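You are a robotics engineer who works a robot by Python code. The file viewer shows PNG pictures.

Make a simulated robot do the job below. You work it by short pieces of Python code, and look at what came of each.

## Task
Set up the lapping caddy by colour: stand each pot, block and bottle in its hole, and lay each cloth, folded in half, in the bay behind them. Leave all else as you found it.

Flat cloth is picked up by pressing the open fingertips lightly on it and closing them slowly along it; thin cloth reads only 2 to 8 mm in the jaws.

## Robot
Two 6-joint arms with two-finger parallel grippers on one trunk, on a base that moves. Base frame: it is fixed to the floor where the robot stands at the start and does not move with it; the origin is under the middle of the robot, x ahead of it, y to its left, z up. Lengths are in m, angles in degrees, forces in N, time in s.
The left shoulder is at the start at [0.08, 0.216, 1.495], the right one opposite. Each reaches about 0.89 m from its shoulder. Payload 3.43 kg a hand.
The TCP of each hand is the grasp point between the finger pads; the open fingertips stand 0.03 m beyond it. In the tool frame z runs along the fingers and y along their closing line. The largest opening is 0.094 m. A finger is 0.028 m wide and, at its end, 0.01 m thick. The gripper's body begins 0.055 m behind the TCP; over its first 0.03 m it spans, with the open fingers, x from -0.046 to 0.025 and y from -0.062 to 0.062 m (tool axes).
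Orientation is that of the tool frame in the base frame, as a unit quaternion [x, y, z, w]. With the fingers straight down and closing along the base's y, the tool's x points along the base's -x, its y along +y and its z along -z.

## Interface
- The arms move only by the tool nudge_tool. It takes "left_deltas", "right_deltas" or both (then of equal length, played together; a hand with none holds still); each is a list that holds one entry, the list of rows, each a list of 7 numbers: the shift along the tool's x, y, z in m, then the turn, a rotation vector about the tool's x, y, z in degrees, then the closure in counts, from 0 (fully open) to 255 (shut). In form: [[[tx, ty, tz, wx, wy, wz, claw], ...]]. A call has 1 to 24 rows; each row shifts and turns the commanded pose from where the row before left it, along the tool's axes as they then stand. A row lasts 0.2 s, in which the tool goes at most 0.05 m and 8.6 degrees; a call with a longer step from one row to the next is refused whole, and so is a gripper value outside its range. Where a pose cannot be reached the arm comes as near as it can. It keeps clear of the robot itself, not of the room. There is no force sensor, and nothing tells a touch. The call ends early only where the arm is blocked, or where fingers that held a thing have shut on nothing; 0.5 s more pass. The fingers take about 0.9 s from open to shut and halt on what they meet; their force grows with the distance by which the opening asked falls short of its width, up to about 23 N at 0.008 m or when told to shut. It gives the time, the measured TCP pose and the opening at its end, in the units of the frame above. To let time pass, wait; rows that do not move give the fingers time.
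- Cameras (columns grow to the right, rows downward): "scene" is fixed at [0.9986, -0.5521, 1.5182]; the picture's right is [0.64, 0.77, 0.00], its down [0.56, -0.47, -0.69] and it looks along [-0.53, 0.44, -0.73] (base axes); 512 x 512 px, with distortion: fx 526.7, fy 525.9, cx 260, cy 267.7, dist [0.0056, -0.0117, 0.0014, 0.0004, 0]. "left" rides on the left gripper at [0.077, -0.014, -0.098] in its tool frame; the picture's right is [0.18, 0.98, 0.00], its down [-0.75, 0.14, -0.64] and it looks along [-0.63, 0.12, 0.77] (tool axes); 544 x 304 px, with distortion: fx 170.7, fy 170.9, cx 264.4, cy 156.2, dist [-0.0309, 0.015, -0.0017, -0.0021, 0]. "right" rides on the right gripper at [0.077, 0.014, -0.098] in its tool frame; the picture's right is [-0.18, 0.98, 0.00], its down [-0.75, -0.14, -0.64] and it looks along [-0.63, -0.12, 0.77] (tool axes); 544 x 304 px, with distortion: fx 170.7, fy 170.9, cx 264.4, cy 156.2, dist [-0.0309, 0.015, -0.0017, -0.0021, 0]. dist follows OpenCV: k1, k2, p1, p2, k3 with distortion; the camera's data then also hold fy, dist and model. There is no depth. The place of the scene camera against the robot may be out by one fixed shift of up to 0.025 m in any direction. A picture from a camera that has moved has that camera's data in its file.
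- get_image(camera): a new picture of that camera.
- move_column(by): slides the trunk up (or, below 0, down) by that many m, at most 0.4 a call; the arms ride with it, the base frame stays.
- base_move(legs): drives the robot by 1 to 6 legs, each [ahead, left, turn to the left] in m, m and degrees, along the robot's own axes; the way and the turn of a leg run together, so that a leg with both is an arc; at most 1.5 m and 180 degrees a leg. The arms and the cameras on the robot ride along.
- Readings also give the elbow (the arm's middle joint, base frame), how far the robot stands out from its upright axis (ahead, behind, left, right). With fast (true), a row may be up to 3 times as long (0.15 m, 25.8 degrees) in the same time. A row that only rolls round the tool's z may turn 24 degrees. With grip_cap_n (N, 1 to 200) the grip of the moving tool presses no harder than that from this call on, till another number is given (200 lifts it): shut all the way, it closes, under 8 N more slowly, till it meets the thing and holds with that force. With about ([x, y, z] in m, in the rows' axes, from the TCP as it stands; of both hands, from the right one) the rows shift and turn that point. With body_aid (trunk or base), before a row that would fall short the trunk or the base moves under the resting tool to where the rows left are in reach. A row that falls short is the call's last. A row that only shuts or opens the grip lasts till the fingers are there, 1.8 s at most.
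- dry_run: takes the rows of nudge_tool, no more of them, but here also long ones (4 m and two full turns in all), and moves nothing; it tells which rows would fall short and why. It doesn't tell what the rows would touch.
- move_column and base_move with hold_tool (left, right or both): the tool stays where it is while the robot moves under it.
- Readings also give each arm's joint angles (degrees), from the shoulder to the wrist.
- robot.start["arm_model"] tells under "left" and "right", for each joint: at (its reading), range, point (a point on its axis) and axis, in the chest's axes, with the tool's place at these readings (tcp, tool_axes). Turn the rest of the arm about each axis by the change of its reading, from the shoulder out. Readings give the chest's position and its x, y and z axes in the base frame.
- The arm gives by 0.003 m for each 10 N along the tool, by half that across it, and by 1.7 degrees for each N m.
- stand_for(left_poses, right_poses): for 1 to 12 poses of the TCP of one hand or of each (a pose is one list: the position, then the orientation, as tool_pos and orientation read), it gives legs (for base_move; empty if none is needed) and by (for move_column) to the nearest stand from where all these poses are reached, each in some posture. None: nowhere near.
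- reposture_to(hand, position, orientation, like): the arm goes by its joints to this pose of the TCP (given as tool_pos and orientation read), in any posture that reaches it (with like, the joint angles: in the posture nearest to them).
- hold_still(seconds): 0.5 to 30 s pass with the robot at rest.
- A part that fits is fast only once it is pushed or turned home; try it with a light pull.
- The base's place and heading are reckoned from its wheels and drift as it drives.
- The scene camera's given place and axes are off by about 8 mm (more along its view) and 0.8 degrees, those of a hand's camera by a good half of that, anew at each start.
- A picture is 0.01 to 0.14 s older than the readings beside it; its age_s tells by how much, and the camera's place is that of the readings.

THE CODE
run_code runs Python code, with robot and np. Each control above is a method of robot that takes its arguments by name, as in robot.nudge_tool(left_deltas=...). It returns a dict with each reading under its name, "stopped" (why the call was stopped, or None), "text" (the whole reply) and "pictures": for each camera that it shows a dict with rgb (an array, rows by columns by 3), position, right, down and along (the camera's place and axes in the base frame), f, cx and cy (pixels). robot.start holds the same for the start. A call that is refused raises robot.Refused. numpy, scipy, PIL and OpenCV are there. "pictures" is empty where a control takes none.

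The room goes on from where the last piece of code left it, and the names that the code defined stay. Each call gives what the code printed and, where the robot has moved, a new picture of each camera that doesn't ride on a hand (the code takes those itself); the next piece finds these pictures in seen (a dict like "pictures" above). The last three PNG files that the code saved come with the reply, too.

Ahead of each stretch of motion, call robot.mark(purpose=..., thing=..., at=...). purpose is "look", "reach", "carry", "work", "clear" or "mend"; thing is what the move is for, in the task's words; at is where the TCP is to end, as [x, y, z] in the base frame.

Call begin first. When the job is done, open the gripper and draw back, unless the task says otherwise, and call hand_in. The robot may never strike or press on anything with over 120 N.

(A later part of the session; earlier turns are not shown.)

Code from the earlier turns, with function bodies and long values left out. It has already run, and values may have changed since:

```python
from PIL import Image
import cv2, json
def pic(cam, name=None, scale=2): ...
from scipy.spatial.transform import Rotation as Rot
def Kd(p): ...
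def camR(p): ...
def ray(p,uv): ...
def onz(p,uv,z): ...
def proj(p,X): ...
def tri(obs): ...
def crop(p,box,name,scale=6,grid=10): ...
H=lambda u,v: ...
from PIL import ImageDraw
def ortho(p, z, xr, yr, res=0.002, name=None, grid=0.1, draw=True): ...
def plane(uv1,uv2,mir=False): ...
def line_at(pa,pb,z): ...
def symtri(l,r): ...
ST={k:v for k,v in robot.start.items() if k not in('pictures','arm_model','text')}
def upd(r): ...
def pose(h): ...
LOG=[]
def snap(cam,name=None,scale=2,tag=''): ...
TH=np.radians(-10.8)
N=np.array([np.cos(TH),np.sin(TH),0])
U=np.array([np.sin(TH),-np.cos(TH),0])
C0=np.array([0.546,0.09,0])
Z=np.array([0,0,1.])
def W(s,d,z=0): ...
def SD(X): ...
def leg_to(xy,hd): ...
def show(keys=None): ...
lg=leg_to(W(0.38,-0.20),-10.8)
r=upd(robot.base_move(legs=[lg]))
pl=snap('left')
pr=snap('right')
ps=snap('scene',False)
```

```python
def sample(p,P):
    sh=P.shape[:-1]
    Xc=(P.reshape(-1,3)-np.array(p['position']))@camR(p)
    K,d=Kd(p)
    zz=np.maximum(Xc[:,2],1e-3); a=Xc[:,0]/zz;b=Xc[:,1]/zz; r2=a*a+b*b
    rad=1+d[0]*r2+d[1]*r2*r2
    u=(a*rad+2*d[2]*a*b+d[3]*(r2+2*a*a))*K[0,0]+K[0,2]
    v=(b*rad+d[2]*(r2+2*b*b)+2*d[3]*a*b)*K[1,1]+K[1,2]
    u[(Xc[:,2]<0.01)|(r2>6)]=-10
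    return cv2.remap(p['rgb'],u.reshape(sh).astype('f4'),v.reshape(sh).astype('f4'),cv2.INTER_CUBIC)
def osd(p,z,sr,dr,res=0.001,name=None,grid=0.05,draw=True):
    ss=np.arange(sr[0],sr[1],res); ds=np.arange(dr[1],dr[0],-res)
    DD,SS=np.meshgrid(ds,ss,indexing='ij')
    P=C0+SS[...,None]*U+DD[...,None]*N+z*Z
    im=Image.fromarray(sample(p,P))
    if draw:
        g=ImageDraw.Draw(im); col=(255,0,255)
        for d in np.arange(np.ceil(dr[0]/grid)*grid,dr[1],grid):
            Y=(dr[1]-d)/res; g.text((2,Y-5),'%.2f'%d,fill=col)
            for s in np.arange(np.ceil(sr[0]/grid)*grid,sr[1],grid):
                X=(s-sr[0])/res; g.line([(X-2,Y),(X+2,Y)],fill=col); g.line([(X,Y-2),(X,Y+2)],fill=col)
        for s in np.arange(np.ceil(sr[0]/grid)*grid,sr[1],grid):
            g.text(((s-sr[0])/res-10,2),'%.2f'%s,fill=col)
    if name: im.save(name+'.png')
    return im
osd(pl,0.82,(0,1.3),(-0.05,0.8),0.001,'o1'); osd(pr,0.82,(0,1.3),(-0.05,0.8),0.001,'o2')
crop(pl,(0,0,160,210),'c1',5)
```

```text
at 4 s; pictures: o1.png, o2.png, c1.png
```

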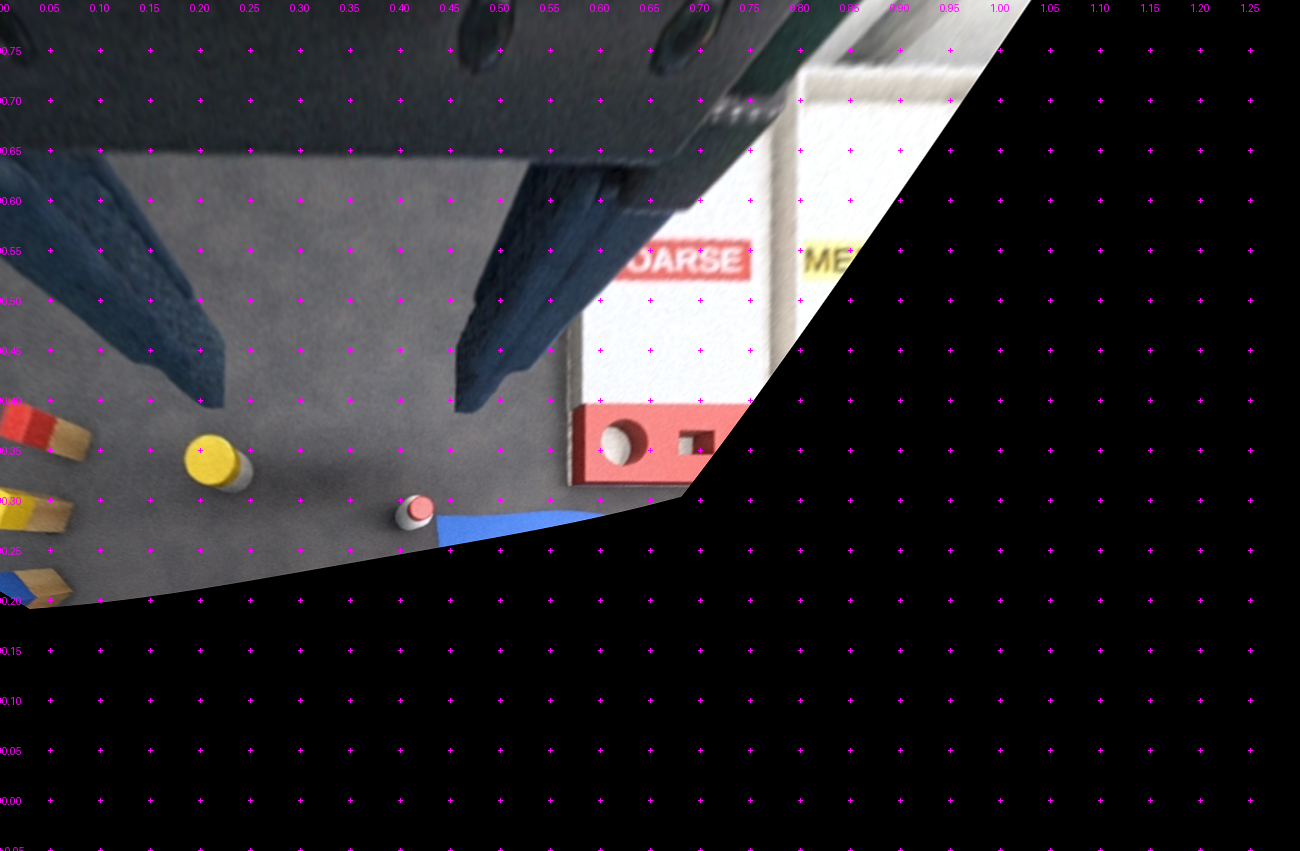

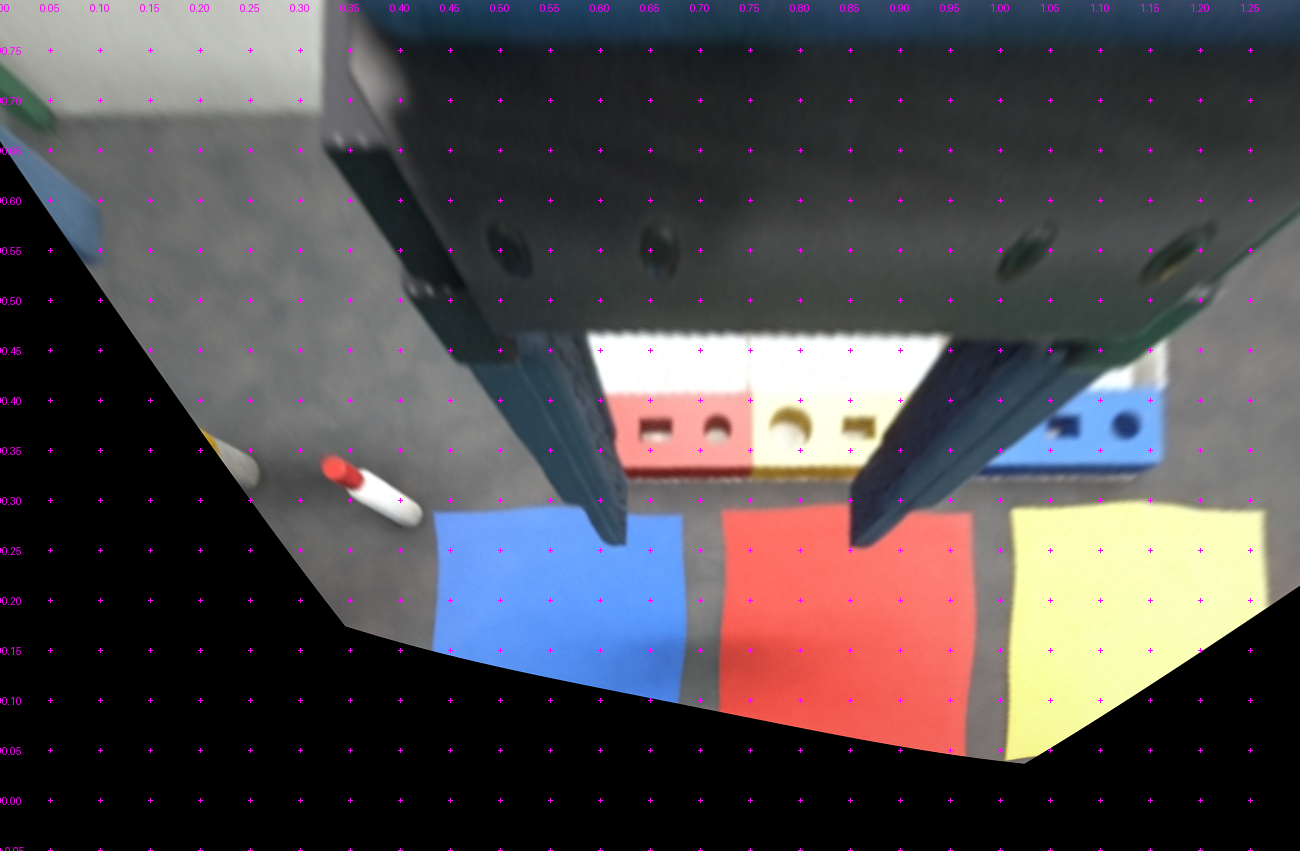

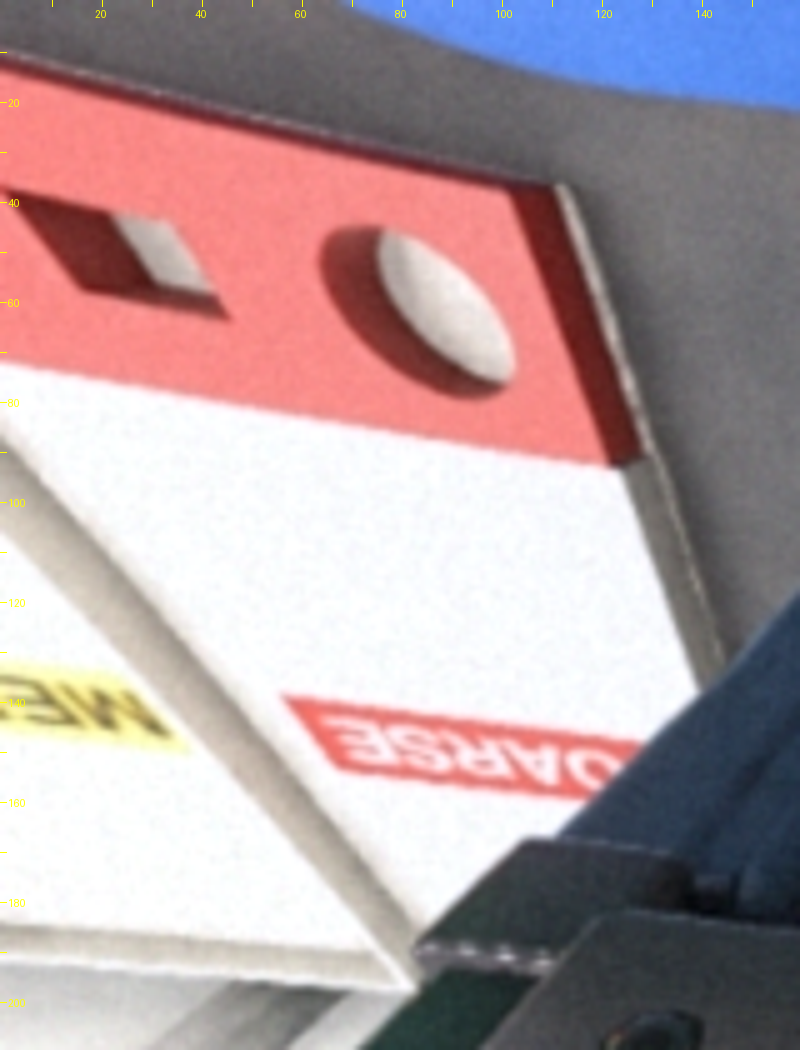

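```python
from scipy.optimize import least_squares
from scipy.ndimage import map_coordinates, gaussian_filter
pl0,pr0,ps0=LOG[0],LOG[1],LOG[2]
for p in LOG[:3]: p['stand']=0
for p in LOG[3:]: p['stand']=1
STAND=1
# parameters: name -> [value, prior mean, prior sigma]
PAR={}
def addp(n,v,s): PAR[n]=[v,v,s]
for c,(st,sr) in {'left':(0.004,0.008),'right':(0.004,0.008),'scene':(0.02,0.014)}.items():
    for i in range(3): addp(f'{c}.t{i}',0.,st); addp(f'{c}.r{i}',0.,sr)
def addstand(k,sx=0.02,sa=0.03):
    addp(f'st{k}.s',0.,sx);addp(f'st{k}.d',0.,sx);addp(f'st{k}.a',0.,sa)
addstand(0); addstand(1,1e-6,1e-6)
addp('zt',0.82,0.02)
def V(): return {k:v[0] for k,v in PAR.items()}
MSD=np.array([U,N,Z])   # rows: s,d,z axes in the base frame (s x d = +z)
def rz(a): c,s=np.cos(a),np.sin(a); return np.array([[c,-s,0],[s,c,0],[0,0,1.]])
STC={0:np.array([0.6,0.3,0]),1:np.array([0.6,0.3,0])}
def told2true(v,k):
    # returns R,t : true sdz = R@told_sdz+t
    R=rz(v[f'st{k}.a']); c=np.array([0.6,0.3,0]); return R, c-R@c+np.array([v[f'st{k}.s'],v[f'st{k}.d'],0])
def camtrue(p,v):
    c=p['cam']
    if 'R0' not in p: p['R0']=MSD@camR(p); p['o0']=SD(p['position'])
    R=p['R0']; o=p['o0']+R@np.array([v[f'{c}.t{i}'] for i in range(3)])
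    R=R@cv2.Rodrigues(np.array([v[f'{c}.r{i}'] for i in range(3)]))[0]
    if c!='scene':
        Rs,ts=told2true(v,p['stand']); R=Rs@R; o=Rs@o+ts
    return R,o
def pj(p,Ro,X):
    R,o=Ro; Xc=(np.array(X,float).reshape(-1,3)-o)@R; d=p['dist']
    zz=np.maximum(Xc[:,2],1e-3); a=Xc[:,0]/zz;b=Xc[:,1]/zz; r2=np.minimum(a*a+b*b,8)
    rad=1+d[0]*r2+d[1]*r2*r2
    return np.c_[(a*rad+2*d[2]*a*b+d[3]*(r2+2*a*a))*p['f']+p['cx'],(b*rad+d[2]*(r2+2*b*b)+2*d[3]*a*b)*p['fy']+p['cy']]
def corr(p,v=None):
    # picture dict with the corrected camera, in the (true) base frame
    R,o=camtrue(p,v or V()); Rb=MSD.T@R; q=dict(p); q['position']=C0+MSD.T@o; q['right'],q['down'],q['along']=Rb.T; return q
def bz(p,uv,z): return SD(onz(corr(p),uv,z))
crop(pl,(190,0,380,130),'c1',5); crop(pl,(380,0,544,160),'c2',6); crop(pr,(90,90,340,210),'c3',5)
```

```text
at 4 s; pictures: c1.png, c2.png, c3.png
```

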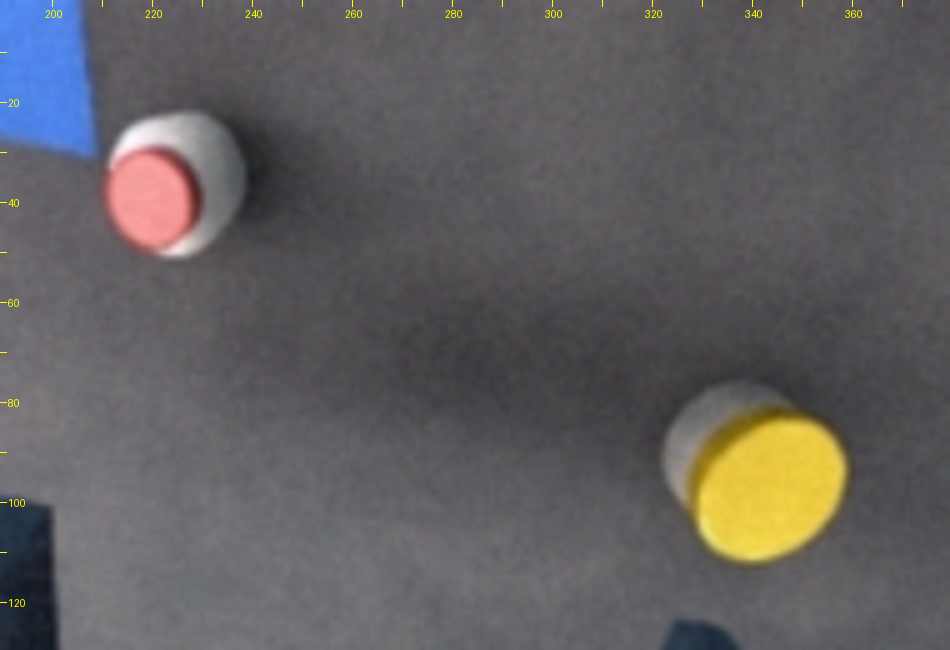

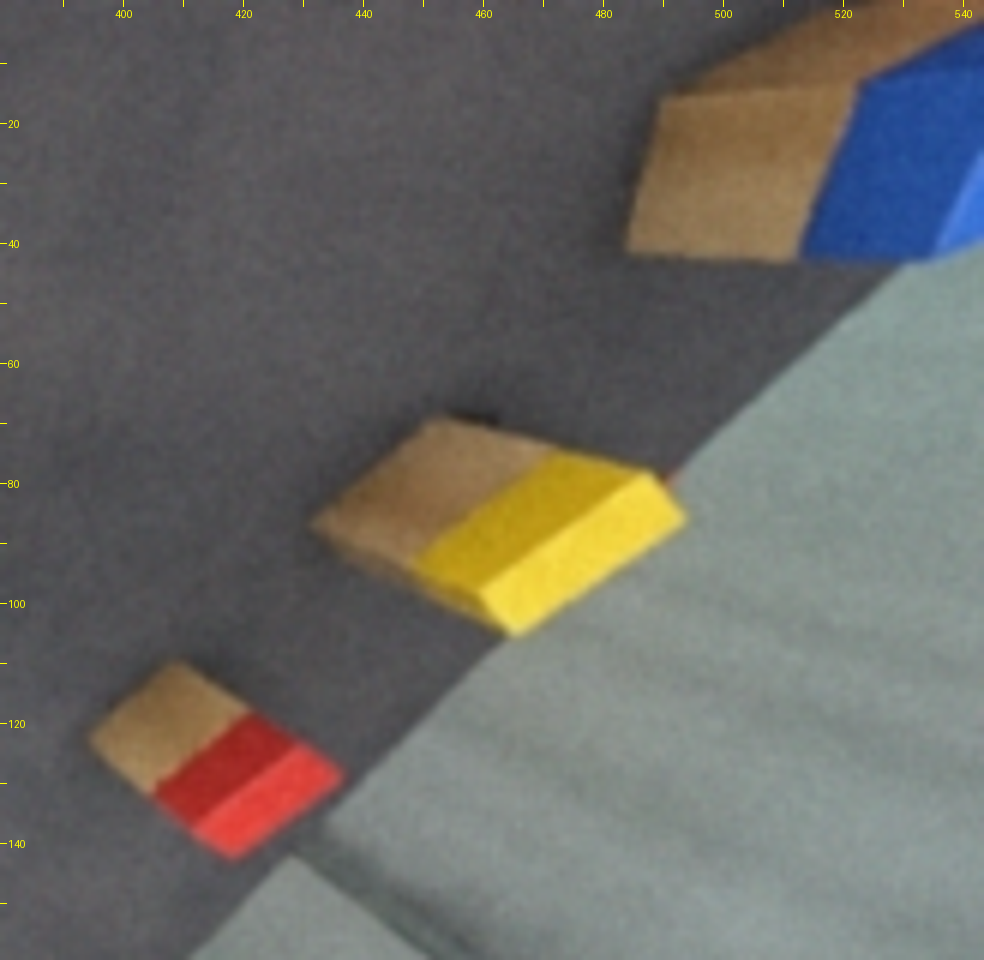

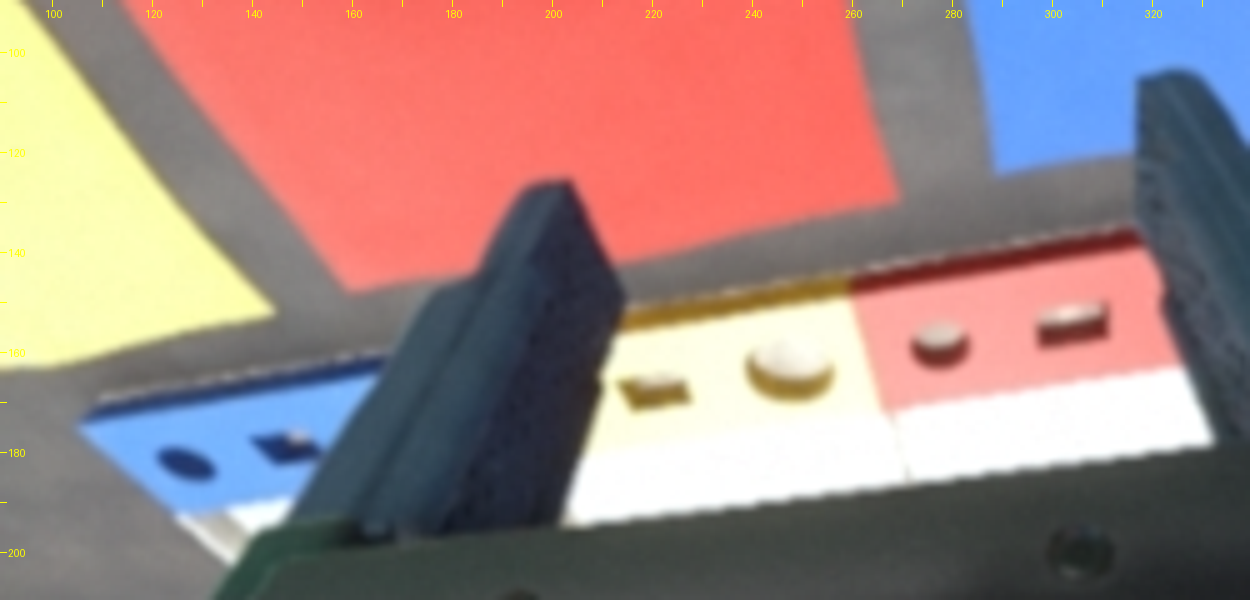

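```python
PTS={
'corner':{0:(293,94),1:(481,117.3),2:(374.5,225)},
'bc_fl':{2:(237.3,457.8),0:(35.3,144.8),3:(209,31),4:(421.5,103)},
'bc_nl':{2:(170.8,321.5),1:(269.8,133.3)},
'bc_nr':{2:(11.3,384.3),1:(150,131.5)},
'rc_fr':{1:(88,202.5),4:(158.5,148)},
'yc_fl':{1:(77,204),4:(144.5,152.3)},
'rbot':{2:(255.2,426),0:(16.8,170),3:(219.5,39.5),4:(469,114)},
'ypot':{2:(382.5,404),3:(343.7,97.5)},
'bpot':{2:(236.2,316),0:H(58,155),1:H(617,338)},
'ybot':{2:(342.7,238.2),0:(205.7,116.2),1:H(858,319)},
'bbot':{2:(390.6,256.3),0:H(450,323),1:H(858,368)},
'yb1':{2:(447.7,321.3),3:(487,78)},'yb2':{2:(460.5,319.5),3:(494,86)},'yb3':{2:(468.5,335),3:(465.5,105.5)},'yb4':{2:(454.5,337.5),3:(459.5,98)},
'yb5':{2:(439.5,340),3:(452,68.5)},'yb6':{2:(447,356),3:(431,87)},
'rb1':{2:(471.8,360),3:(429,123)},'rb2':{2:(485,359),3:(436.7,128.5)},'rb3':{2:(494.5,376.5),3:(418.5,142.7)},'rb4':{2:(481,378.5),3:(411,137)},
'rb5':{2:(461.5,379),3:(408.5,109)},'rb6':{2:(471,397.5),3:(394,122.5)},
'h1':{3:(0.5,37.3),4:(296.5,153)},'h2':{3:(33.5,43.5),4:(311,150)},'h3':{3:(46,64),4:(311.3,156.5)},'h4':{3:(15.5,57),4:(297,159.3)},
'dk':{1:(37.5,216.5),4:(105,175)},'hbb':{1:(58,221.5),4:(126.7,182.3)},
'bb5':{2:(410.8,317),3:(490,16)},'bb6':{2:(429,322),3:(483.5,41.5)},
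}
ONT={'corner':0,'bc_fl':0.002,'bc_nl':0.002,'bc_nr':0.002,'rc_fr':0.002,'yc_fl':0.002,'yb5':0,'yb6':0,'rb5':0,'rb6':0,'bb5':0,'bb6':0}
for n,ob in PTS.items():
    X=SD(tri([(LOG[i],uv) for i,uv in ob.items()])[0])
    for k,x in zip('sdz',X): addp(f'P{n}.{k}',x,1.0)
def res_pts(v,cams):
    out=[]
    for n,ob in PTS.items():
        X=[v[f'P{n}.{k}'] for k in 'sdz']
        for i,uv in ob.items(): out+=list((pj(LOG[i],cams(i),X)[0]-uv)/0.7)
        if n in ONT: out.append((X[2]-v['zt']-ONT[n])/0.001)
    return np.array(out)
def solve(resfuns,free=None,nfev=15,verbose=True):
    names=[k for k in PAR if PAR[k][2]>1e-5 and (free is None or free(k))]
    base=V(); mu=np.array([PAR[k][1] for k in names]); sg=np.array([PAR[k][2] for k in names])
    def f(x):
        v=dict(base); v.update(zip(names,x)); cache={}
        def cams(i):
            if i not in cache: cache[i]=camtrue(LOG[i],v)
            return cache[i]
        r=np.concatenate([g(v,cams) for g in resfuns])
        r=np.sign(r)*np.sqrt(2.25*np.log1p(r*r/2.25))   # cauchy
        return np.r_[r,(x-mu)/sg]
    s=least_squares(f,np.array([base[k] for k in names]),x_scale=0.002,max_nfev=nfev,diff_step=None)
    for k,x in zip(names,s.x): PAR[k][0]=float(x)
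    cov=np.linalg.inv(s.jac.T@s.jac); SIG.update(dict(zip(names,np.sqrt(np.diag(cov)))))
    if verbose: print('rms',np.sqrt(np.mean(s.fun**2)),'n',len(s.fun))
    return s
SIG={}
def pp(pref):
    print('  '.join(f'{k}={PAR[k][0]:.4f}({SIG.get(k,0)*1000:.1f})' for k in PAR if k.startswith(pref)))
s=solve([res_pts],nfev=100)
for x in('left','right','scene','st0','zt'): pp(x)
for n in PTS: pp('P'+n+'.')
```

```text
rms 0.3085980753673824 n 267
left.t0=-0.0013(3.5)  left.r0=-0.0023(5.7)  left.t1=-0.0007(3.2)  left.r1=0.0053(3.9)  left.t2=0.0064(3.0)  left.r2=-0.0038(4.3)
right.t0=-0.0002(3.7)  right.r0=-0.0047(5.6)  right.t1=0.0011(3.1)  right.r1=0.0019(4.3)  right.t2=-0.0066(3.0)  right.r2=0.0071(4.5)
scene.t0=-0.0011(6.1)  scene.r0=-0.0083(5.9)  scene.t1=0.0030(5.4)  scene.r1=-0.0082(7.1)  scene.t2=0.0188(7.9)  scene.r2=-0.0038(4.9)
st0.s=0.0029(4.3)  st0.d=0.0033(4.5)  st0.a=-0.0039(2.9)
zt=0.8252(5.1)
Pcorner.s=0.0012(8.2)  Pcorner.d=0.0078(5.1)  Pcorner.z=0.8248(5.2)
Pbc_fl.s=0.4325(3.3)  Pbc_fl.d=0.2880(3.5)  Pbc_fl.z=0.8278(5.1)
Pbc_nl.s=0.4256(3.7)  Pbc_nl.d=0.0384(4.0)  Pbc_nl.z=0.8274(5.2)
Pbc_nr.s=0.6722(4.1)  Pbc_nr.d=0.0327(4.1)  Pbc_nr.z=0.8271(5.2)
Prc_fr.s=0.9703(7.4)  Prc_fr.d=0.2828(4.5)  Prc_fr.z=0.8271(5.2)
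Pyc_fl.s=1.0081(8.0)  Pyc_fl.d=0.2879(4.6)  Pyc_fl.z=0.8272(5.2)
Prbot.s=0.4057(3.4)  Prbot.d=0.2868(3.4)  Prbot.z=0.8893(4.4)
Pypot.s=0.2355(5.3)  Pypot.d=0.3287(3.9)  Pypot.z=0.8630(5.1)
Pbpot.s=0.3421(4.1)  Pbpot.d=0.1048(3.6)  Pbpot.z=0.8661(4.7)
Pybot.s=0.1178(6.6)  Pybot.d=0.0613(4.3)  Pybot.z=0.8882(4.6)
Pbbot.s=0.0741(7.1)  Pbbot.d=0.1328(4.1)  Pbbot.z=0.8890(4.6)
Pyb1.s=0.0731(7.6)  Pyb1.d=0.2703(4.0)  Pyb1.z=0.8748(5.1)
Pyb2.s=0.0545(7.8)  Pyb2.d=0.2771(4.0)  Pyb2.z=0.8751(5.0)
Pyb3.s=0.0656(7.6)  Pyb3.d=0.3048(4.2)  Pyb3.z=0.8761(5.0)
Pyb4.s=0.0847(7.4)  Pyb4.d=0.2971(4.1)  Pyb4.z=0.8762(5.0)
Pyb5.s=0.0731(7.5)  Pyb5.d=0.2699(4.0)  Pyb5.z=0.8251(5.2)
Pyb6.s=0.0830(7.3)  Pyb6.d=0.2981(4.1)  Pyb6.z=0.8253(5.2)
Prb1.s=0.0909(7.2)  Prb1.d=0.3384(4.3)  Prb1.z=0.8739(5.0)
Prb2.s=0.0718(7.5)  Prb2.d=0.3449(4.4)  Prb2.z=0.8736(5.0)
Prb3.s=0.0830(7.3)  Prb3.d=0.3727(4.6)  Prb3.z=0.8763(4.9)
Prb4.s=0.1005(7.1)  Prb4.d=0.3660(4.5)  Prb4.z=0.8741(5.0)
Prb5.s=0.0916(7.2)  Prb5.d=0.3381(4.4)  Prb5.z=0.8251(5.2)
Prb6.s=0.1001(7.1)  Prb6.d=0.3667(4.6)  Prb6.z=0.8250(5.2)
Ph1.s=0.6725(3.8)  Ph1.d=0.3424(3.9)  Ph1.z=0.8472(5.0)
Ph2.s=0.6419(3.6)  Ph2.d=0.3409(3.9)  Ph2.z=0.8470(5.0)
Ph3.s=0.6422(3.6)  Ph3.d=0.3626(4.1)  Ph3.z=0.8472(5.0)
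Ph4.s=0.6731(3.9)  Ph4.d=0.3621(4.1)  Ph4.z=0.8470(5.0)
Pdk.s=1.1212(12.5)  Pdk.d=0.3160(6.9)  Pdk.z=0.8499(7.2)
Phbb.s=1.0914(12.1)  Phbb.d=0.3501(7.6)  Phbb.z=0.8487(7.5)
Pbb5.s=0.0827(7.3)  Pbb5.d=0.2132(3.9)  Pbb5.z=0.8252(5.2)
Pbb6.s=0.0634(7.6)  Pbb6.d=0.2353(3.9)  Pbb6.z=0.8254(5.2)
at 4 s; pictures: none, as the robot has not moved
```

```python
from scipy.spatial.transform import Slerp
RDOWN=Rot.from_quat([0,1,0,0])
def ori(yaw=0,pitch=0,roll=0):
    # yaw: left positive, against the table's depth axis; pitch: fingers lean ahead; roll: fingers lean to the left
    return Rot.from_euler('z',np.degrees(TH)+yaw,degrees=True)*Rot.from_euler('y',-pitch,degrees=True)*Rot.from_euler('x',roll,degrees=True)*RDOWN
def cnt(g): return float(np.clip(255*(1-g/0.094),0,255))
GRIP={'left':0.,'right':0.}
def T2B(X,k=None):
    # true table coordinates -> told base frame at the present stand
    R,t=told2true(V(),STAND if k is None else k); return W(*(R.T@(np.array(X,float)-t)))
def B2T(P,k=None):
    R,t=told2true(V(),STAND if k is None else k); return R@SD(P)+t
def oriT(yaw=0,pitch=0,roll=0): return ori(yaw-np.degrees(PAR[f'st{STAND}.a'][0]),pitch,roll)
def plan(h,wps,v=0.04,w=7.5,blend=0.04,acc=0.012,vend=None,start=None,n=None):
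    # wps: (position, Rot or None, gap or None); corners rounded; gives poses, one a row
    p0,R0=start or pose(h); P=[p0];Rs=[R0];G=[GRIP[h]]
    for q in wps:
        P.append(np.array(q[0],float)); Rs.append(q[1] if q[1] is not None else Rs[-1]); G.append(cnt(q[2]) if len(q)>2 and q[2] is not None else G[-1])
    P=np.array(P)
    L=[max(np.linalg.norm(P[i+1]-P[i]),np.degrees((Rs[i].inv()*Rs[i+1]).magnitude())/w*v,1e-4) for i in range(len(P)-1)]
    S=np.r_[0,np.cumsum(L)]; sl=Slerp(S,Rot.concatenate(Rs))
    def at(s):
        p=np.array([np.interp(s,S,P[:,k]) for k in range(3)])
        for i in range(1,len(P)-1):
            b=min(blend,L[i-1]*(0.9 if i==1 else 0.5),L[i]*(0.9 if i==len(P)-2 else 0.5))
            if abs(s-S[i])<b:
                u=(s-S[i]+b)/(2*b); A=P[i]+(P[i-1]-P[i])*b/L[i-1]; B=P[i]+(P[i+1]-P[i])*b/L[i]
                p=(1-u)**2*A+2*u*(1-u)*P[i]+u*u*B
        return p,sl(min(s,S[-1])),float(np.interp(s,S,G))
    m=n or 1
    while True:
        k=np.arange(m); prof=np.minimum(np.minimum(acc*(k+1),(vend or acc)+acc*(m-1-k)),v)
        if prof.sum()>=S[-1] or n: break
        m+=1
    ss=np.cumsum(prof)/prof.sum()*S[-1]
    return [at(s) for s in ss]
def rows_of(h,poses,start=None):
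    p,R=start or pose(h); rows=[]
    for q,Q,g in poses:
        rows.append([*map(float,R.inv().apply(q-p)),*map(float,np.degrees((R.inv()*Q).as_rotvec())),float(g)]); p,R=q,Q
    return rows
def run(dry=False,cap=None,**hp):
    n=max(len(x) for x in hp.values()); rows={}
    for h,x in hp.items():
        x=list(x)+[x[-1]]*(n-len(x)); rows[h]=rows_of(h,x)
    assert n<=24 or not dry, n
    if dry:
        r=robot.dry_run(**{h+'_deltas':[x] for h,x in rows.items()}); print(n,'rows:',r['text']); return r
    for i in range(0,n,24):
        kw={h+'_deltas':[x[i:i+24]] for h,x in rows.items()}
        if cap is not None: kw['grip_cap_n']=cap
        r=upd(robot.nudge_tool(**kw))
        for h in rows: GRIP[h]=rows[h][i:i+24][-1][6]
        if r['stopped']: print('STOPPED',r['text']); break
    for h,x in hp.items():
        p,R=pose(h); print(h,'at',B2T(p),'err mm',(MSD@(p-x[-1][0])*1000).round(1),'deg',(MSD@np.degrees((R*x[-1][1].inv()).as_rotvec())).round(2),'gap',ST[h+'_finger_gap'],'t',ST['time_s'],'chest z',ST['chest position'][2])
    return r
pL=plan('left',[(T2B([0.087,0.355,1.01]),oriT(-20),0.055)])
pR=plan('right',[(T2B([0.4057,0.287,1.025]),oriT(0),0.06)],n=len(pL)+2)
run(dry=True,left=pL,right=pR)
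```

```text
11 rows: every row is in reach
at 4 s; pictures: scene
```

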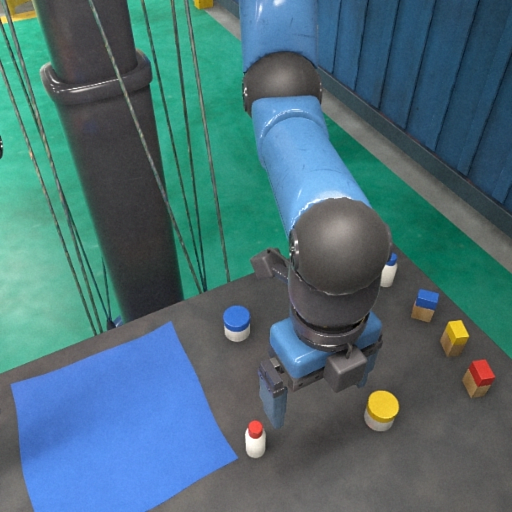

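```python
robot.mark(purpose='reach',thing='red bottle',at=T2B([0.4057,0.287,0.883]).tolist())
run(left=pL,right=pR); show()
def snaps(cams=('left','right'),save=True,tag=''):
    out=[]
    for c in cams:
        p=snap(c,None if save else False,tag=tag); p['stand']=STAND; out.append(p)
    print('ids',[(p['cam'],p['id']) for p in out]); return out
pl,pr=snaps(); ps,=snaps(('scene',),False)
```

```text
left at [0.0863 0.3546 1.01  ] err mm [-0.7 -0.4  0. ] deg [ 0.11 -0.12 -0.05] gap 0.054 t 6.6 chest z 1.4945
right at [0.405  0.2861 1.0252] err mm [-0.7 -0.9  0.2] deg [ 0.09  0.24 -0.34] gap 0.061 t 6.6 chest z 1.4945
left sdz [0.0863 0.3546 1.01  ] gap 0.054 q [10.6, 20.6, 0.0, 84.5, 0.1, -105.0, -29.9] elb [0.1394 0.0429 1.168 ]
right sdz [0.405  0.2861 1.0252] gap 0.061 q [-26.1, 16.8, 0.0, 92.8, 0.1, -109.5, 25.5] elb [0.5388 0.004  1.159 ]
t 6.6 base [ 0.3828 -0.2032] -11.4 chest [0.2781, -0.2475, 1.4945] out [0.6, 0.38, 0.37, 0.33] stopped None
ids [('left', 6), ('right', 7)]
ids [('scene', 8)]
at 7 s; pictures: scene, left.png, right.png
```

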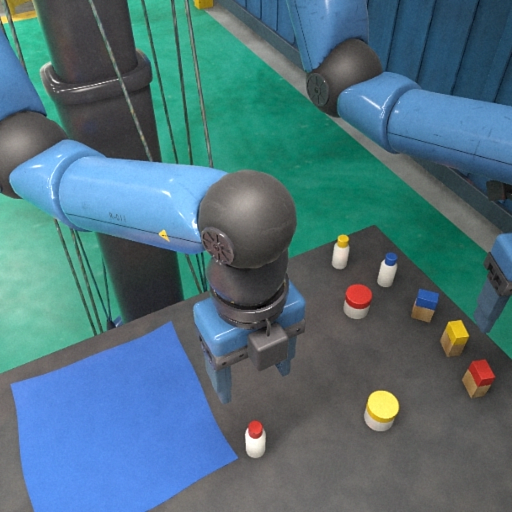

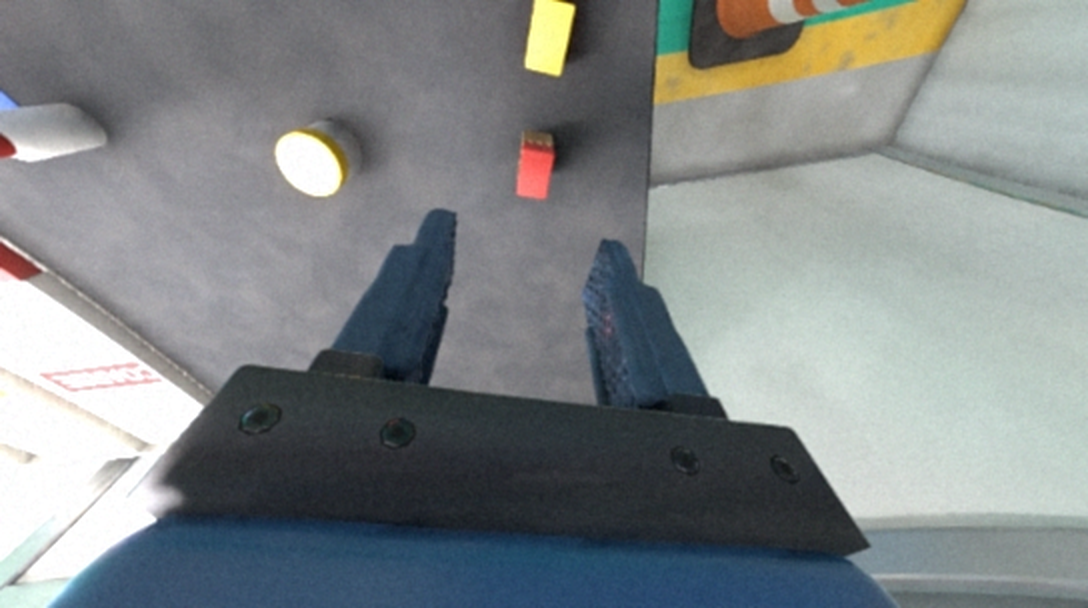

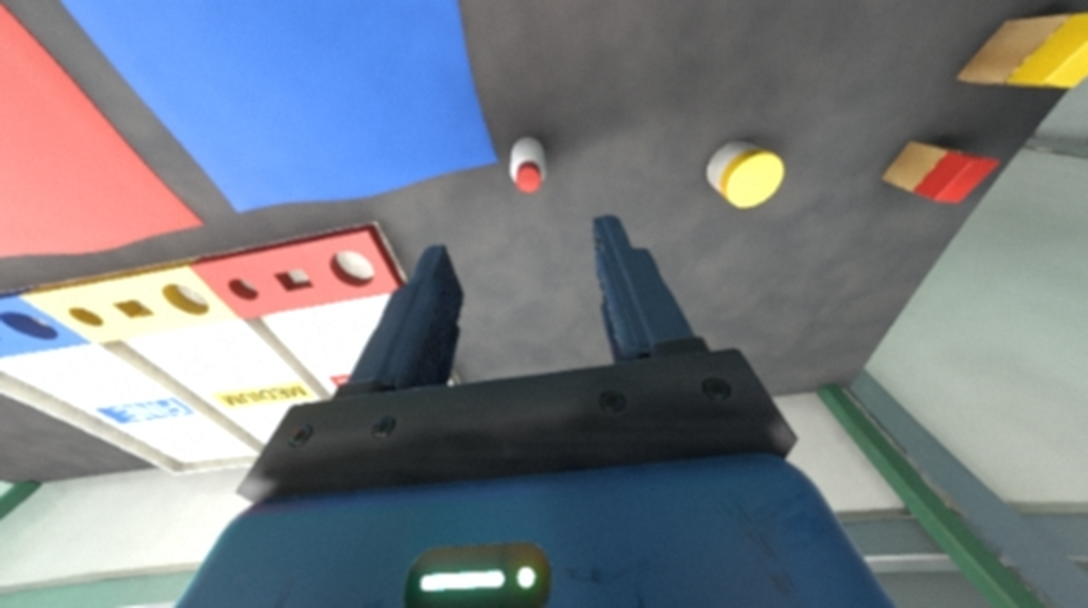

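```python
for n,x in {'pot.r':0.0198,'pot.rl':0.0203,'pot.h':0.04,'pot.hl':0.028,'bot.r':0.0128,'bot.rc':0.009,'bot.h':0.064,'bot.hc':0.050,'blk.a':0.015,'blk.b':0.010,'blk.h':0.05,'blk.hc':0.032,
            'cad.pitch':0.186,'cad.depth':0.07,'cad.h':0.022,'cad.hf':0.004,'cad.o0':0.036,'cad.o1':0.094,'cad.o2':0.152,'cad.od':0.035,'cad.r0':0.021,'cad.r2':0.014,'cad.ha':0.0155,'cad.hb':0.0107}.items(): addp(n,x,0.005)
addp('cad.s',0.563,0.05);addp('cad.d',0.317,0.05);addp('cad.a',0.,0.05)
ITEMS={'rbot':('bot',0.4057,0.2868,0),'ybot':('bot',0.1178,0.0613,0),'bbot':('bot',0.0741,0.1328,0),'ypot':('pot',0.2355,0.3287,0),'bpot':('pot',0.3421,0.1048,0),'rpot':('pot',0.142,0.157,0),
       'yblk':('blk',0.0695,0.2873,np.radians(69)),'rblk':('blk',0.0866,0.3555,np.radians(70)),'bblk':('blk',0.0655,0.2177,np.radians(131))}
x=bz(LOG[2],(357.8,293),0.865); ITEMS['rpot']=('pot',x[0],x[1],0); print(x)
for n,(k,s_,d_,a_) in ITEMS.items():
    addp(n+'.s',s_,0.05);addp(n+'.d',d_,0.05);addp(n+'.a',a_,0.3 if k=='blk' else 1e-6)
# tool frame against the told camera
MOUNT={}
for h,i in(('left',0),('right',1)):
    Ms=[];ts=[]
    for p in LOG:
        if p['cam']==h:
            Rt=Rot.from_quat(p['st'][h+'_orientation']).as_matrix(); Ms.append(Rt.T@camR(p)); ts.append(Rt.T@(np.array(p['position'])-p['st'][h+'_tool_pos']))
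    MOUNT[h]=(Rot.from_matrix(Ms).mean().as_matrix(),np.mean(ts,0)); print(h,MOUNT[h],np.std(ts,0))
def tooltrue(p,h,v):
    key='tool'+h
    if key not in p:
        if p['cam']==h:
            Rt=camR(p)@MOUNT[h][0].T; o=np.array(p['position'])-Rt@MOUNT[h][1]
        else: Rt=Rot.from_quat(p['st'][h+'_orientation']).as_matrix(); o=p['st'][h+'_tool_pos']
        p[key]=(MSD@Rt,SD(o))
    Rs,ts=told2true(v,p['stand']); return Rs@p[key][0],Rs@p[key][1]+ts
FLIP=np.array([[0,-1,0],[-1,0,0],[0,0,-1.]])  # item axes in the tool frame: item x = -tool y, item y = -tool x, item z = -tool z
def frame(obj,p,v):
    if obj=='cad': return rz(v['cad.a']),np.array([v['cad.s'],v['cad.d'],v['zt']])
    if '@' in obj:
        h='left' if obj.split('@')[1][0]=='L' else 'right'; R,o=tooltrue(p,h,v)
        return R@cv2.Rodrigues(np.array([v[obj+'.rx'],v[obj+'.ry'],0.]))[0]@FLIP@rz(v[obj+'.a']), o+R@np.array([v[obj+'.x'],v[obj+'.y'],v[obj+'.z']])
    return rz(v[obj+'.a']),np.array([v[obj+'.s'],v[obj+'.d'],v['zt']+v.get(obj+'.z',0)])
def kind(obj): return 'cad' if obj=='cad' else obj[1:4]
def circ(r,z,t,c=(0,0)): return np.c_[c[0]+r*np.cos(t),c[1]+r*np.sin(t),np.full(len(t),z)]
def seg(a,b,t): return np.array(a)+(np.array(b)-np.array(a))*t[:,None]
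SG=[(1,1),(-1,1),(-1,-1),(1,-1)]
def hole_c(v,k,j): return np.array([v['cad.pitch']*k+v[f'cad.o{j}'],v['cad.od']])
def local(kd,c,t,v):
    if c[0]=='circ': return circ(v[c[1]],v[c[2]] if c[2] else 0,t)
    if c[0]=='side': r=v[c[1]]; return np.c_[np.full(len(t),r*np.cos(c[2])),np.full(len(t),r*np.sin(c[2])),t]
    if kd=='blk':
        P=lambda i,z:[SG[i%4][0]*v['blk.a'],SG[i%4][1]*v['blk.b'],z]
        if c[0]=='h': z=v[c[2]] if c[2] else 0; return seg(P(c[1],z),P(c[1]+1,z),t)
        return seg(P(c[1],0),P(c[1],v['blk.h']),t)
    h=v['cad.h']
    if c[0]=='hc': return circ(v[f'cad.r{c[2]}'],v[c[3]],t,hole_c(v,c[1],c[2]))
    if c[0]=='hr':
        cc=hole_c(v,c[1],1); P=lambda i:[cc[0]+SG[i%4][0]*v['cad.ha'],cc[1]+SG[i%4][1]*v['cad.hb'],v[c[3]]]; return seg(P(c[2]),P(c[2]+1),t)
    w=v['cad.pitch'];D=v['cad.depth']
    if c[0]=='front': return seg([w*c[1],0,h],[w*(c[1]+1),0,h],t)
    if c[0]=='back': return seg([w*c[1],D,h],[w*(c[1]+1),D,h],t)
    if c[0]=='div': return seg([w*c[1],0,h],[w*c[1],D,h],t)
def contours(obj,p,v):
    kd=kind(obj); R,o=frame(obj,p,v); e=R.T@(camtrue(p,v)[1]-o); out=[]
    if kd in('pot','bot'):
        az=np.arctan2(e[1],e[0]); rho=np.hypot(*e[:2]); r=v[kd+'.r']; al=np.arccos(min(r/rho,1))
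        near=az+np.linspace(-1,1,13)*al*0.85; full=np.linspace(0,2*np.pi,36,endpoint=False)
        steep=np.degrees(np.arctan2(rho,e[2]))
        if kd=='pot':
            out=[(('circ','pot.rl','pot.h'),full)]
            if steep>17: out+=[(('circ','pot.rl','pot.hl'),near),(('circ','pot.r',None),near)]+[(('side','pot.r',az+s*al),np.linspace(0.004,0.02,4)) for s in(1,-1)]
        else:
            out=[(('circ','bot.rc','bot.h'),full[::2])]
            if steep>12: out+=[(('circ','bot.rc','bot.hc'),near[::2]),(('circ','bot.r',None),near)]+[(('side','bot.r',az+s*al),np.linspace(0.005,0.04,8)) for s in(1,-1)]
    elif kd=='blk':
        t=np.linspace(0.15,0.85,5); a,b=v['blk.a'],v['blk.b']
        vis=[e[1]-b,-e[0]-a,-e[1]-b,e[0]-a]; dist=np.linalg.norm(e)
        for i in range(4):
            if abs(vis[i])>0.08*dist or vis[i]<0: out.append((('h',i,'blk.h'),t))
            if vis[i]>0.15*dist: out+=[(('h',i,None),t),(('h',i,'blk.hc'),t)]
            m=max(vis[i],vis[i-1]); mn=min(vis[i],vis[i-1])
            if m>0.15*dist and (mn<0 or mn>0.12*dist): out.append((('v',i),np.linspace(0.1,0.9,7)))
    else:
        for k in range(3):
            out+=[(('hc',k,0,'cad.h'),np.linspace(0,2*np.pi,32,endpoint=False)),(('hc',k,2,'cad.h'),np.linspace(0,2*np.pi,24,endpoint=False))]
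            out+=[(('hr',k,i,'cad.h'),np.linspace(0.2,0.8,5)) for i in range(4)]
            out+=[(('back',k),np.linspace(0.06,0.94,12))]
            if abs(e[1])>0.04: out+=[(('front',k),np.linspace(0.06,0.94,12))]
        out+=[(('div',k),np.linspace(0.1,0.9,7)) for k in range(4)]
    return out
BODY={'left':[(63,248),(120,182),(398,213),(436,274),(460,304),(20,304)],'right':[(118,246),(146,201),(370,173),(400,219),(450,304),(80,304)]}
def hull(m,uv,grow):
    uv=np.clip(uv,-2000,2000); hp=cv2.convexHull(uv.astype(np.float32)).reshape(-1,2).round().astype(np.int32); cv2.fillConvexPoly(m,hp,1); cv2.polylines(m,[hp],True,1,grow*2+1)
def item_pts(obj,p,v):
    kd=kind(obj); R,o=frame(obj,p,v); t=np.linspace(0,2*np.pi,16,endpoint=False)
    if kd=='blk': X=np.array([[a*v['blk.a'],b*v['blk.b'],z] for a,b in SG for z in(0,v['blk.h'])])
    elif kd=='pot': X=np.r_[circ(v['pot.r'],0,t),circ(v['pot.rl'],v['pot.h'],t)]
    else: X=np.r_[circ(v['bot.r'],0,t),circ(v['bot.r'],0.046,t),circ(v['bot.rc'],v['bot.h'],t)]
    return X@R.T+o
def mask_for(p,obj,objs,v):
    m=np.zeros(p['rgb'].shape[:2],np.uint8); Ro=camtrue(p,v); h=p['cam']
    if h!='scene':
        hull(m,np.array(BODY[h],float),3); R,o=tooltrue(p,h,v); g=p['st'][h+'_finger_gap']/2
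        for s in(1,-1):
            for (hw,th,z0,z1) in((0.013,0.011,0.0,0.031),(0.014,0.02,-0.045,0.008),(0.018,0.028,-0.06,-0.045)):
                X=np.array([[x,s*y,z] for x in(-hw,hw) for y in(g+(0.001 if '@' in obj else 0),g+th) for z in(z0,z1)]); hull(m,pj(p,Ro,X@R.T+o),0 if '@' in obj else 2)
    me=np.linalg.norm(frame(obj,p,v)[1]-Ro[1])
    for ob in objs:
        if ob!=obj and ob!='cad' and (obj=='cad' or '@' in ob or (np.linalg.norm(frame(ob,p,v)[1]-Ro[1])<me and '@' not in obj)):
            X=item_pts(ob,p,v)
            if ((X-Ro[1])@Ro[0][:,2]).min()>0.02: hull(m,pj(p,Ro,X),2)
    return m
EOBS={}
def measure(i,objs,rad=3.0,occl=(),minr=0.0,maxd=0.6):
    p=LOG[i]; v=V(); Ro=camtrue(p,v); out=[]
    if 'sm' not in p: p['sm']=[gaussian_filter(p['rgb'][...,k].astype(float),0.7) for k in range(3)]
    Hh,Ww=p['rgb'].shape[:2]; offs=np.arange(-rad-1,rad+1.01,0.25)
    for obj in objs:
        kd=kind(obj); R,o=frame(obj,p,v); m=mask_for(p,obj,list(objs)+list(occl),v)
        for c,t in contours(obj,p,v):
            X=local(kd,c,t,v)@R.T+o; a=pj(p,Ro,X); b=pj(p,Ro,local(kd,c,t+1e-3,v)@R.T+o); T=b-a; T/=np.linalg.norm(T,axis=1,keepdims=True)+1e-12; nn=np.c_[-T[:,1],T[:,0]]
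            Xc=(X-Ro[1])@Ro[0]; keep=[];Q=[];SGm=[]
            for j in range(len(t)):
                if Xc[j,2]<0.02 or not(4<a[j,0]<Ww-5 and 4<a[j,1]<Hh-5) or m[int(a[j,1]+.5),int(a[j,0]+.5)]: continue
                if p['cam']!='scene' and np.linalg.norm(Xc[j])>maxd: continue
                pts=a[j]+offs[:,None]*nn[j]
                prof=np.mean([[map_coordinates(ch,[pts[:,1]+k*T[j,1],pts[:,0]+k*T[j,0]],order=1,mode='nearest') for ch in p['sm']] for k in(-0.7,0,0.7)],0)
                g=np.linalg.norm(prof[:,8:]-prof[:,:-8],axis=0)/2; oo=offs[4:-4]
                pk=[k for k in range(1,len(g)-1) if g[k]>=g[k-1] and g[k]>g[k+1] and g[k]>5]
                if not pk: continue
                k=max(pk,key=lambda k:np.sqrt(g[k])*np.exp(-oo[k]**2/(2*(rad*0.8)**2)))
                dl=0.5*(g[k-1]-g[k+1])/(g[k-1]-2*g[k]+g[k+1])*0.25
                keep.append(j);Q.append(a[j]+(oo[k]+dl)*nn[j]);SGm.append(0.45+4/g[k])
            if keep: out.append((obj,c,t[keep],np.array(Q),nn[keep],np.array(SGm)))
    EOBS[i]=out; p['objs']=list(objs); p['occl']=list(occl)
def res_edges_for(ids):
    def f(v,cams):
        r=[]
        for i in ids:
            p=LOG[i]; fr={}; Xs=[]
            if not EOBS[i]: continue
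            for obj,c,t,Q,nn,sg in EOBS[i]:
                if obj not in fr: fr[obj]=frame(obj,p,v)
                R,o=fr[obj]; Xs.append(local(kind(obj),c,t,v)@R.T+o)
            if p.get('ck') is not EOBS[i]: p['ck']=EOBS[i]; p['cc']=[np.concatenate([e[k] for e in EOBS[i]]) for k in(3,4,5)]
            Q,nn,sg=p['cc']; r.append(((pj(p,cams(i),np.concatenate(Xs))-Q)*nn).sum(1)/sg)
        return np.concatenate(r)
    return f
def overlay(i,box=None,scale=3,name='ov',objs=None,dots=True):
    p=LOG[i]; v=V(); Ro=camtrue(p,v); box=box or (0,0,p['rgb'].shape[1],p['rgb'].shape[0])
    im=Image.fromarray(p['rgb']).crop(box).resize(((box[2]-box[0])*scale,(box[3]-box[1])*scale),Image.BICUBIC); g=ImageDraw.Draw(im)
    tf=lambda a:[tuple(x) for x in (a-box[:2]+0.5)*scale]
    for obj in objs or p['objs']:
        R,o=frame(obj,p,v)
        for c,t in contours(obj,p,v):
            X=local(kind(obj),c,np.linspace(t[0],t[-1],24),v)@R.T+o
            if ((X-Ro[1])@Ro[0][:,2]).min()>0.03: g.line(tf(pj(p,Ro,X)),fill=(0,255,0) if '@' not in obj else (255,0,255))
    if dots:
        for e in EOBS.get(i,[]):
            for x,y in tf(e[3]): g.ellipse([x-1,y-1,x+1,y+1],fill=(0,255,255))
    im.save(name+'.png')
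ALL=list(ITEMS)
USE={0:['bpot','ybot','bbot','rbot'],1:['bpot','ybot','bbot','cad'],2:ALL,3:ALL+['cad'],4:['rbot','ypot','cad'],6:ALL+['cad'],7:ALL+['cad']}
for i,o_ in USE.items(): measure(i,o_,4)
overlay(7,name='o1');overlay(6,name='o2');overlay(2,(200,200,512,480),4,name='o3')
```

```text
[0.152 0.156 0.865]
left (array([[ 0.184 , -0.7528, -0.632 ],
       [ 0.9829,  0.1411,  0.1181],
       [ 0.0003, -0.643 ,  0.7659]]), array([ 0.0766, -0.015 , -0.0983])) [0.0002 0.0001 0.0001]
right (array([[-0.1834, -0.7528, -0.6321],
       [ 0.983 , -0.1403, -0.1181],
       [ 0.0002, -0.6431,  0.7658]]), array([ 0.0769,  0.0146, -0.0974])) [0.0001 0.     0.0001]
at 7 s; pictures: o1.png, o2.png, o3.png
```

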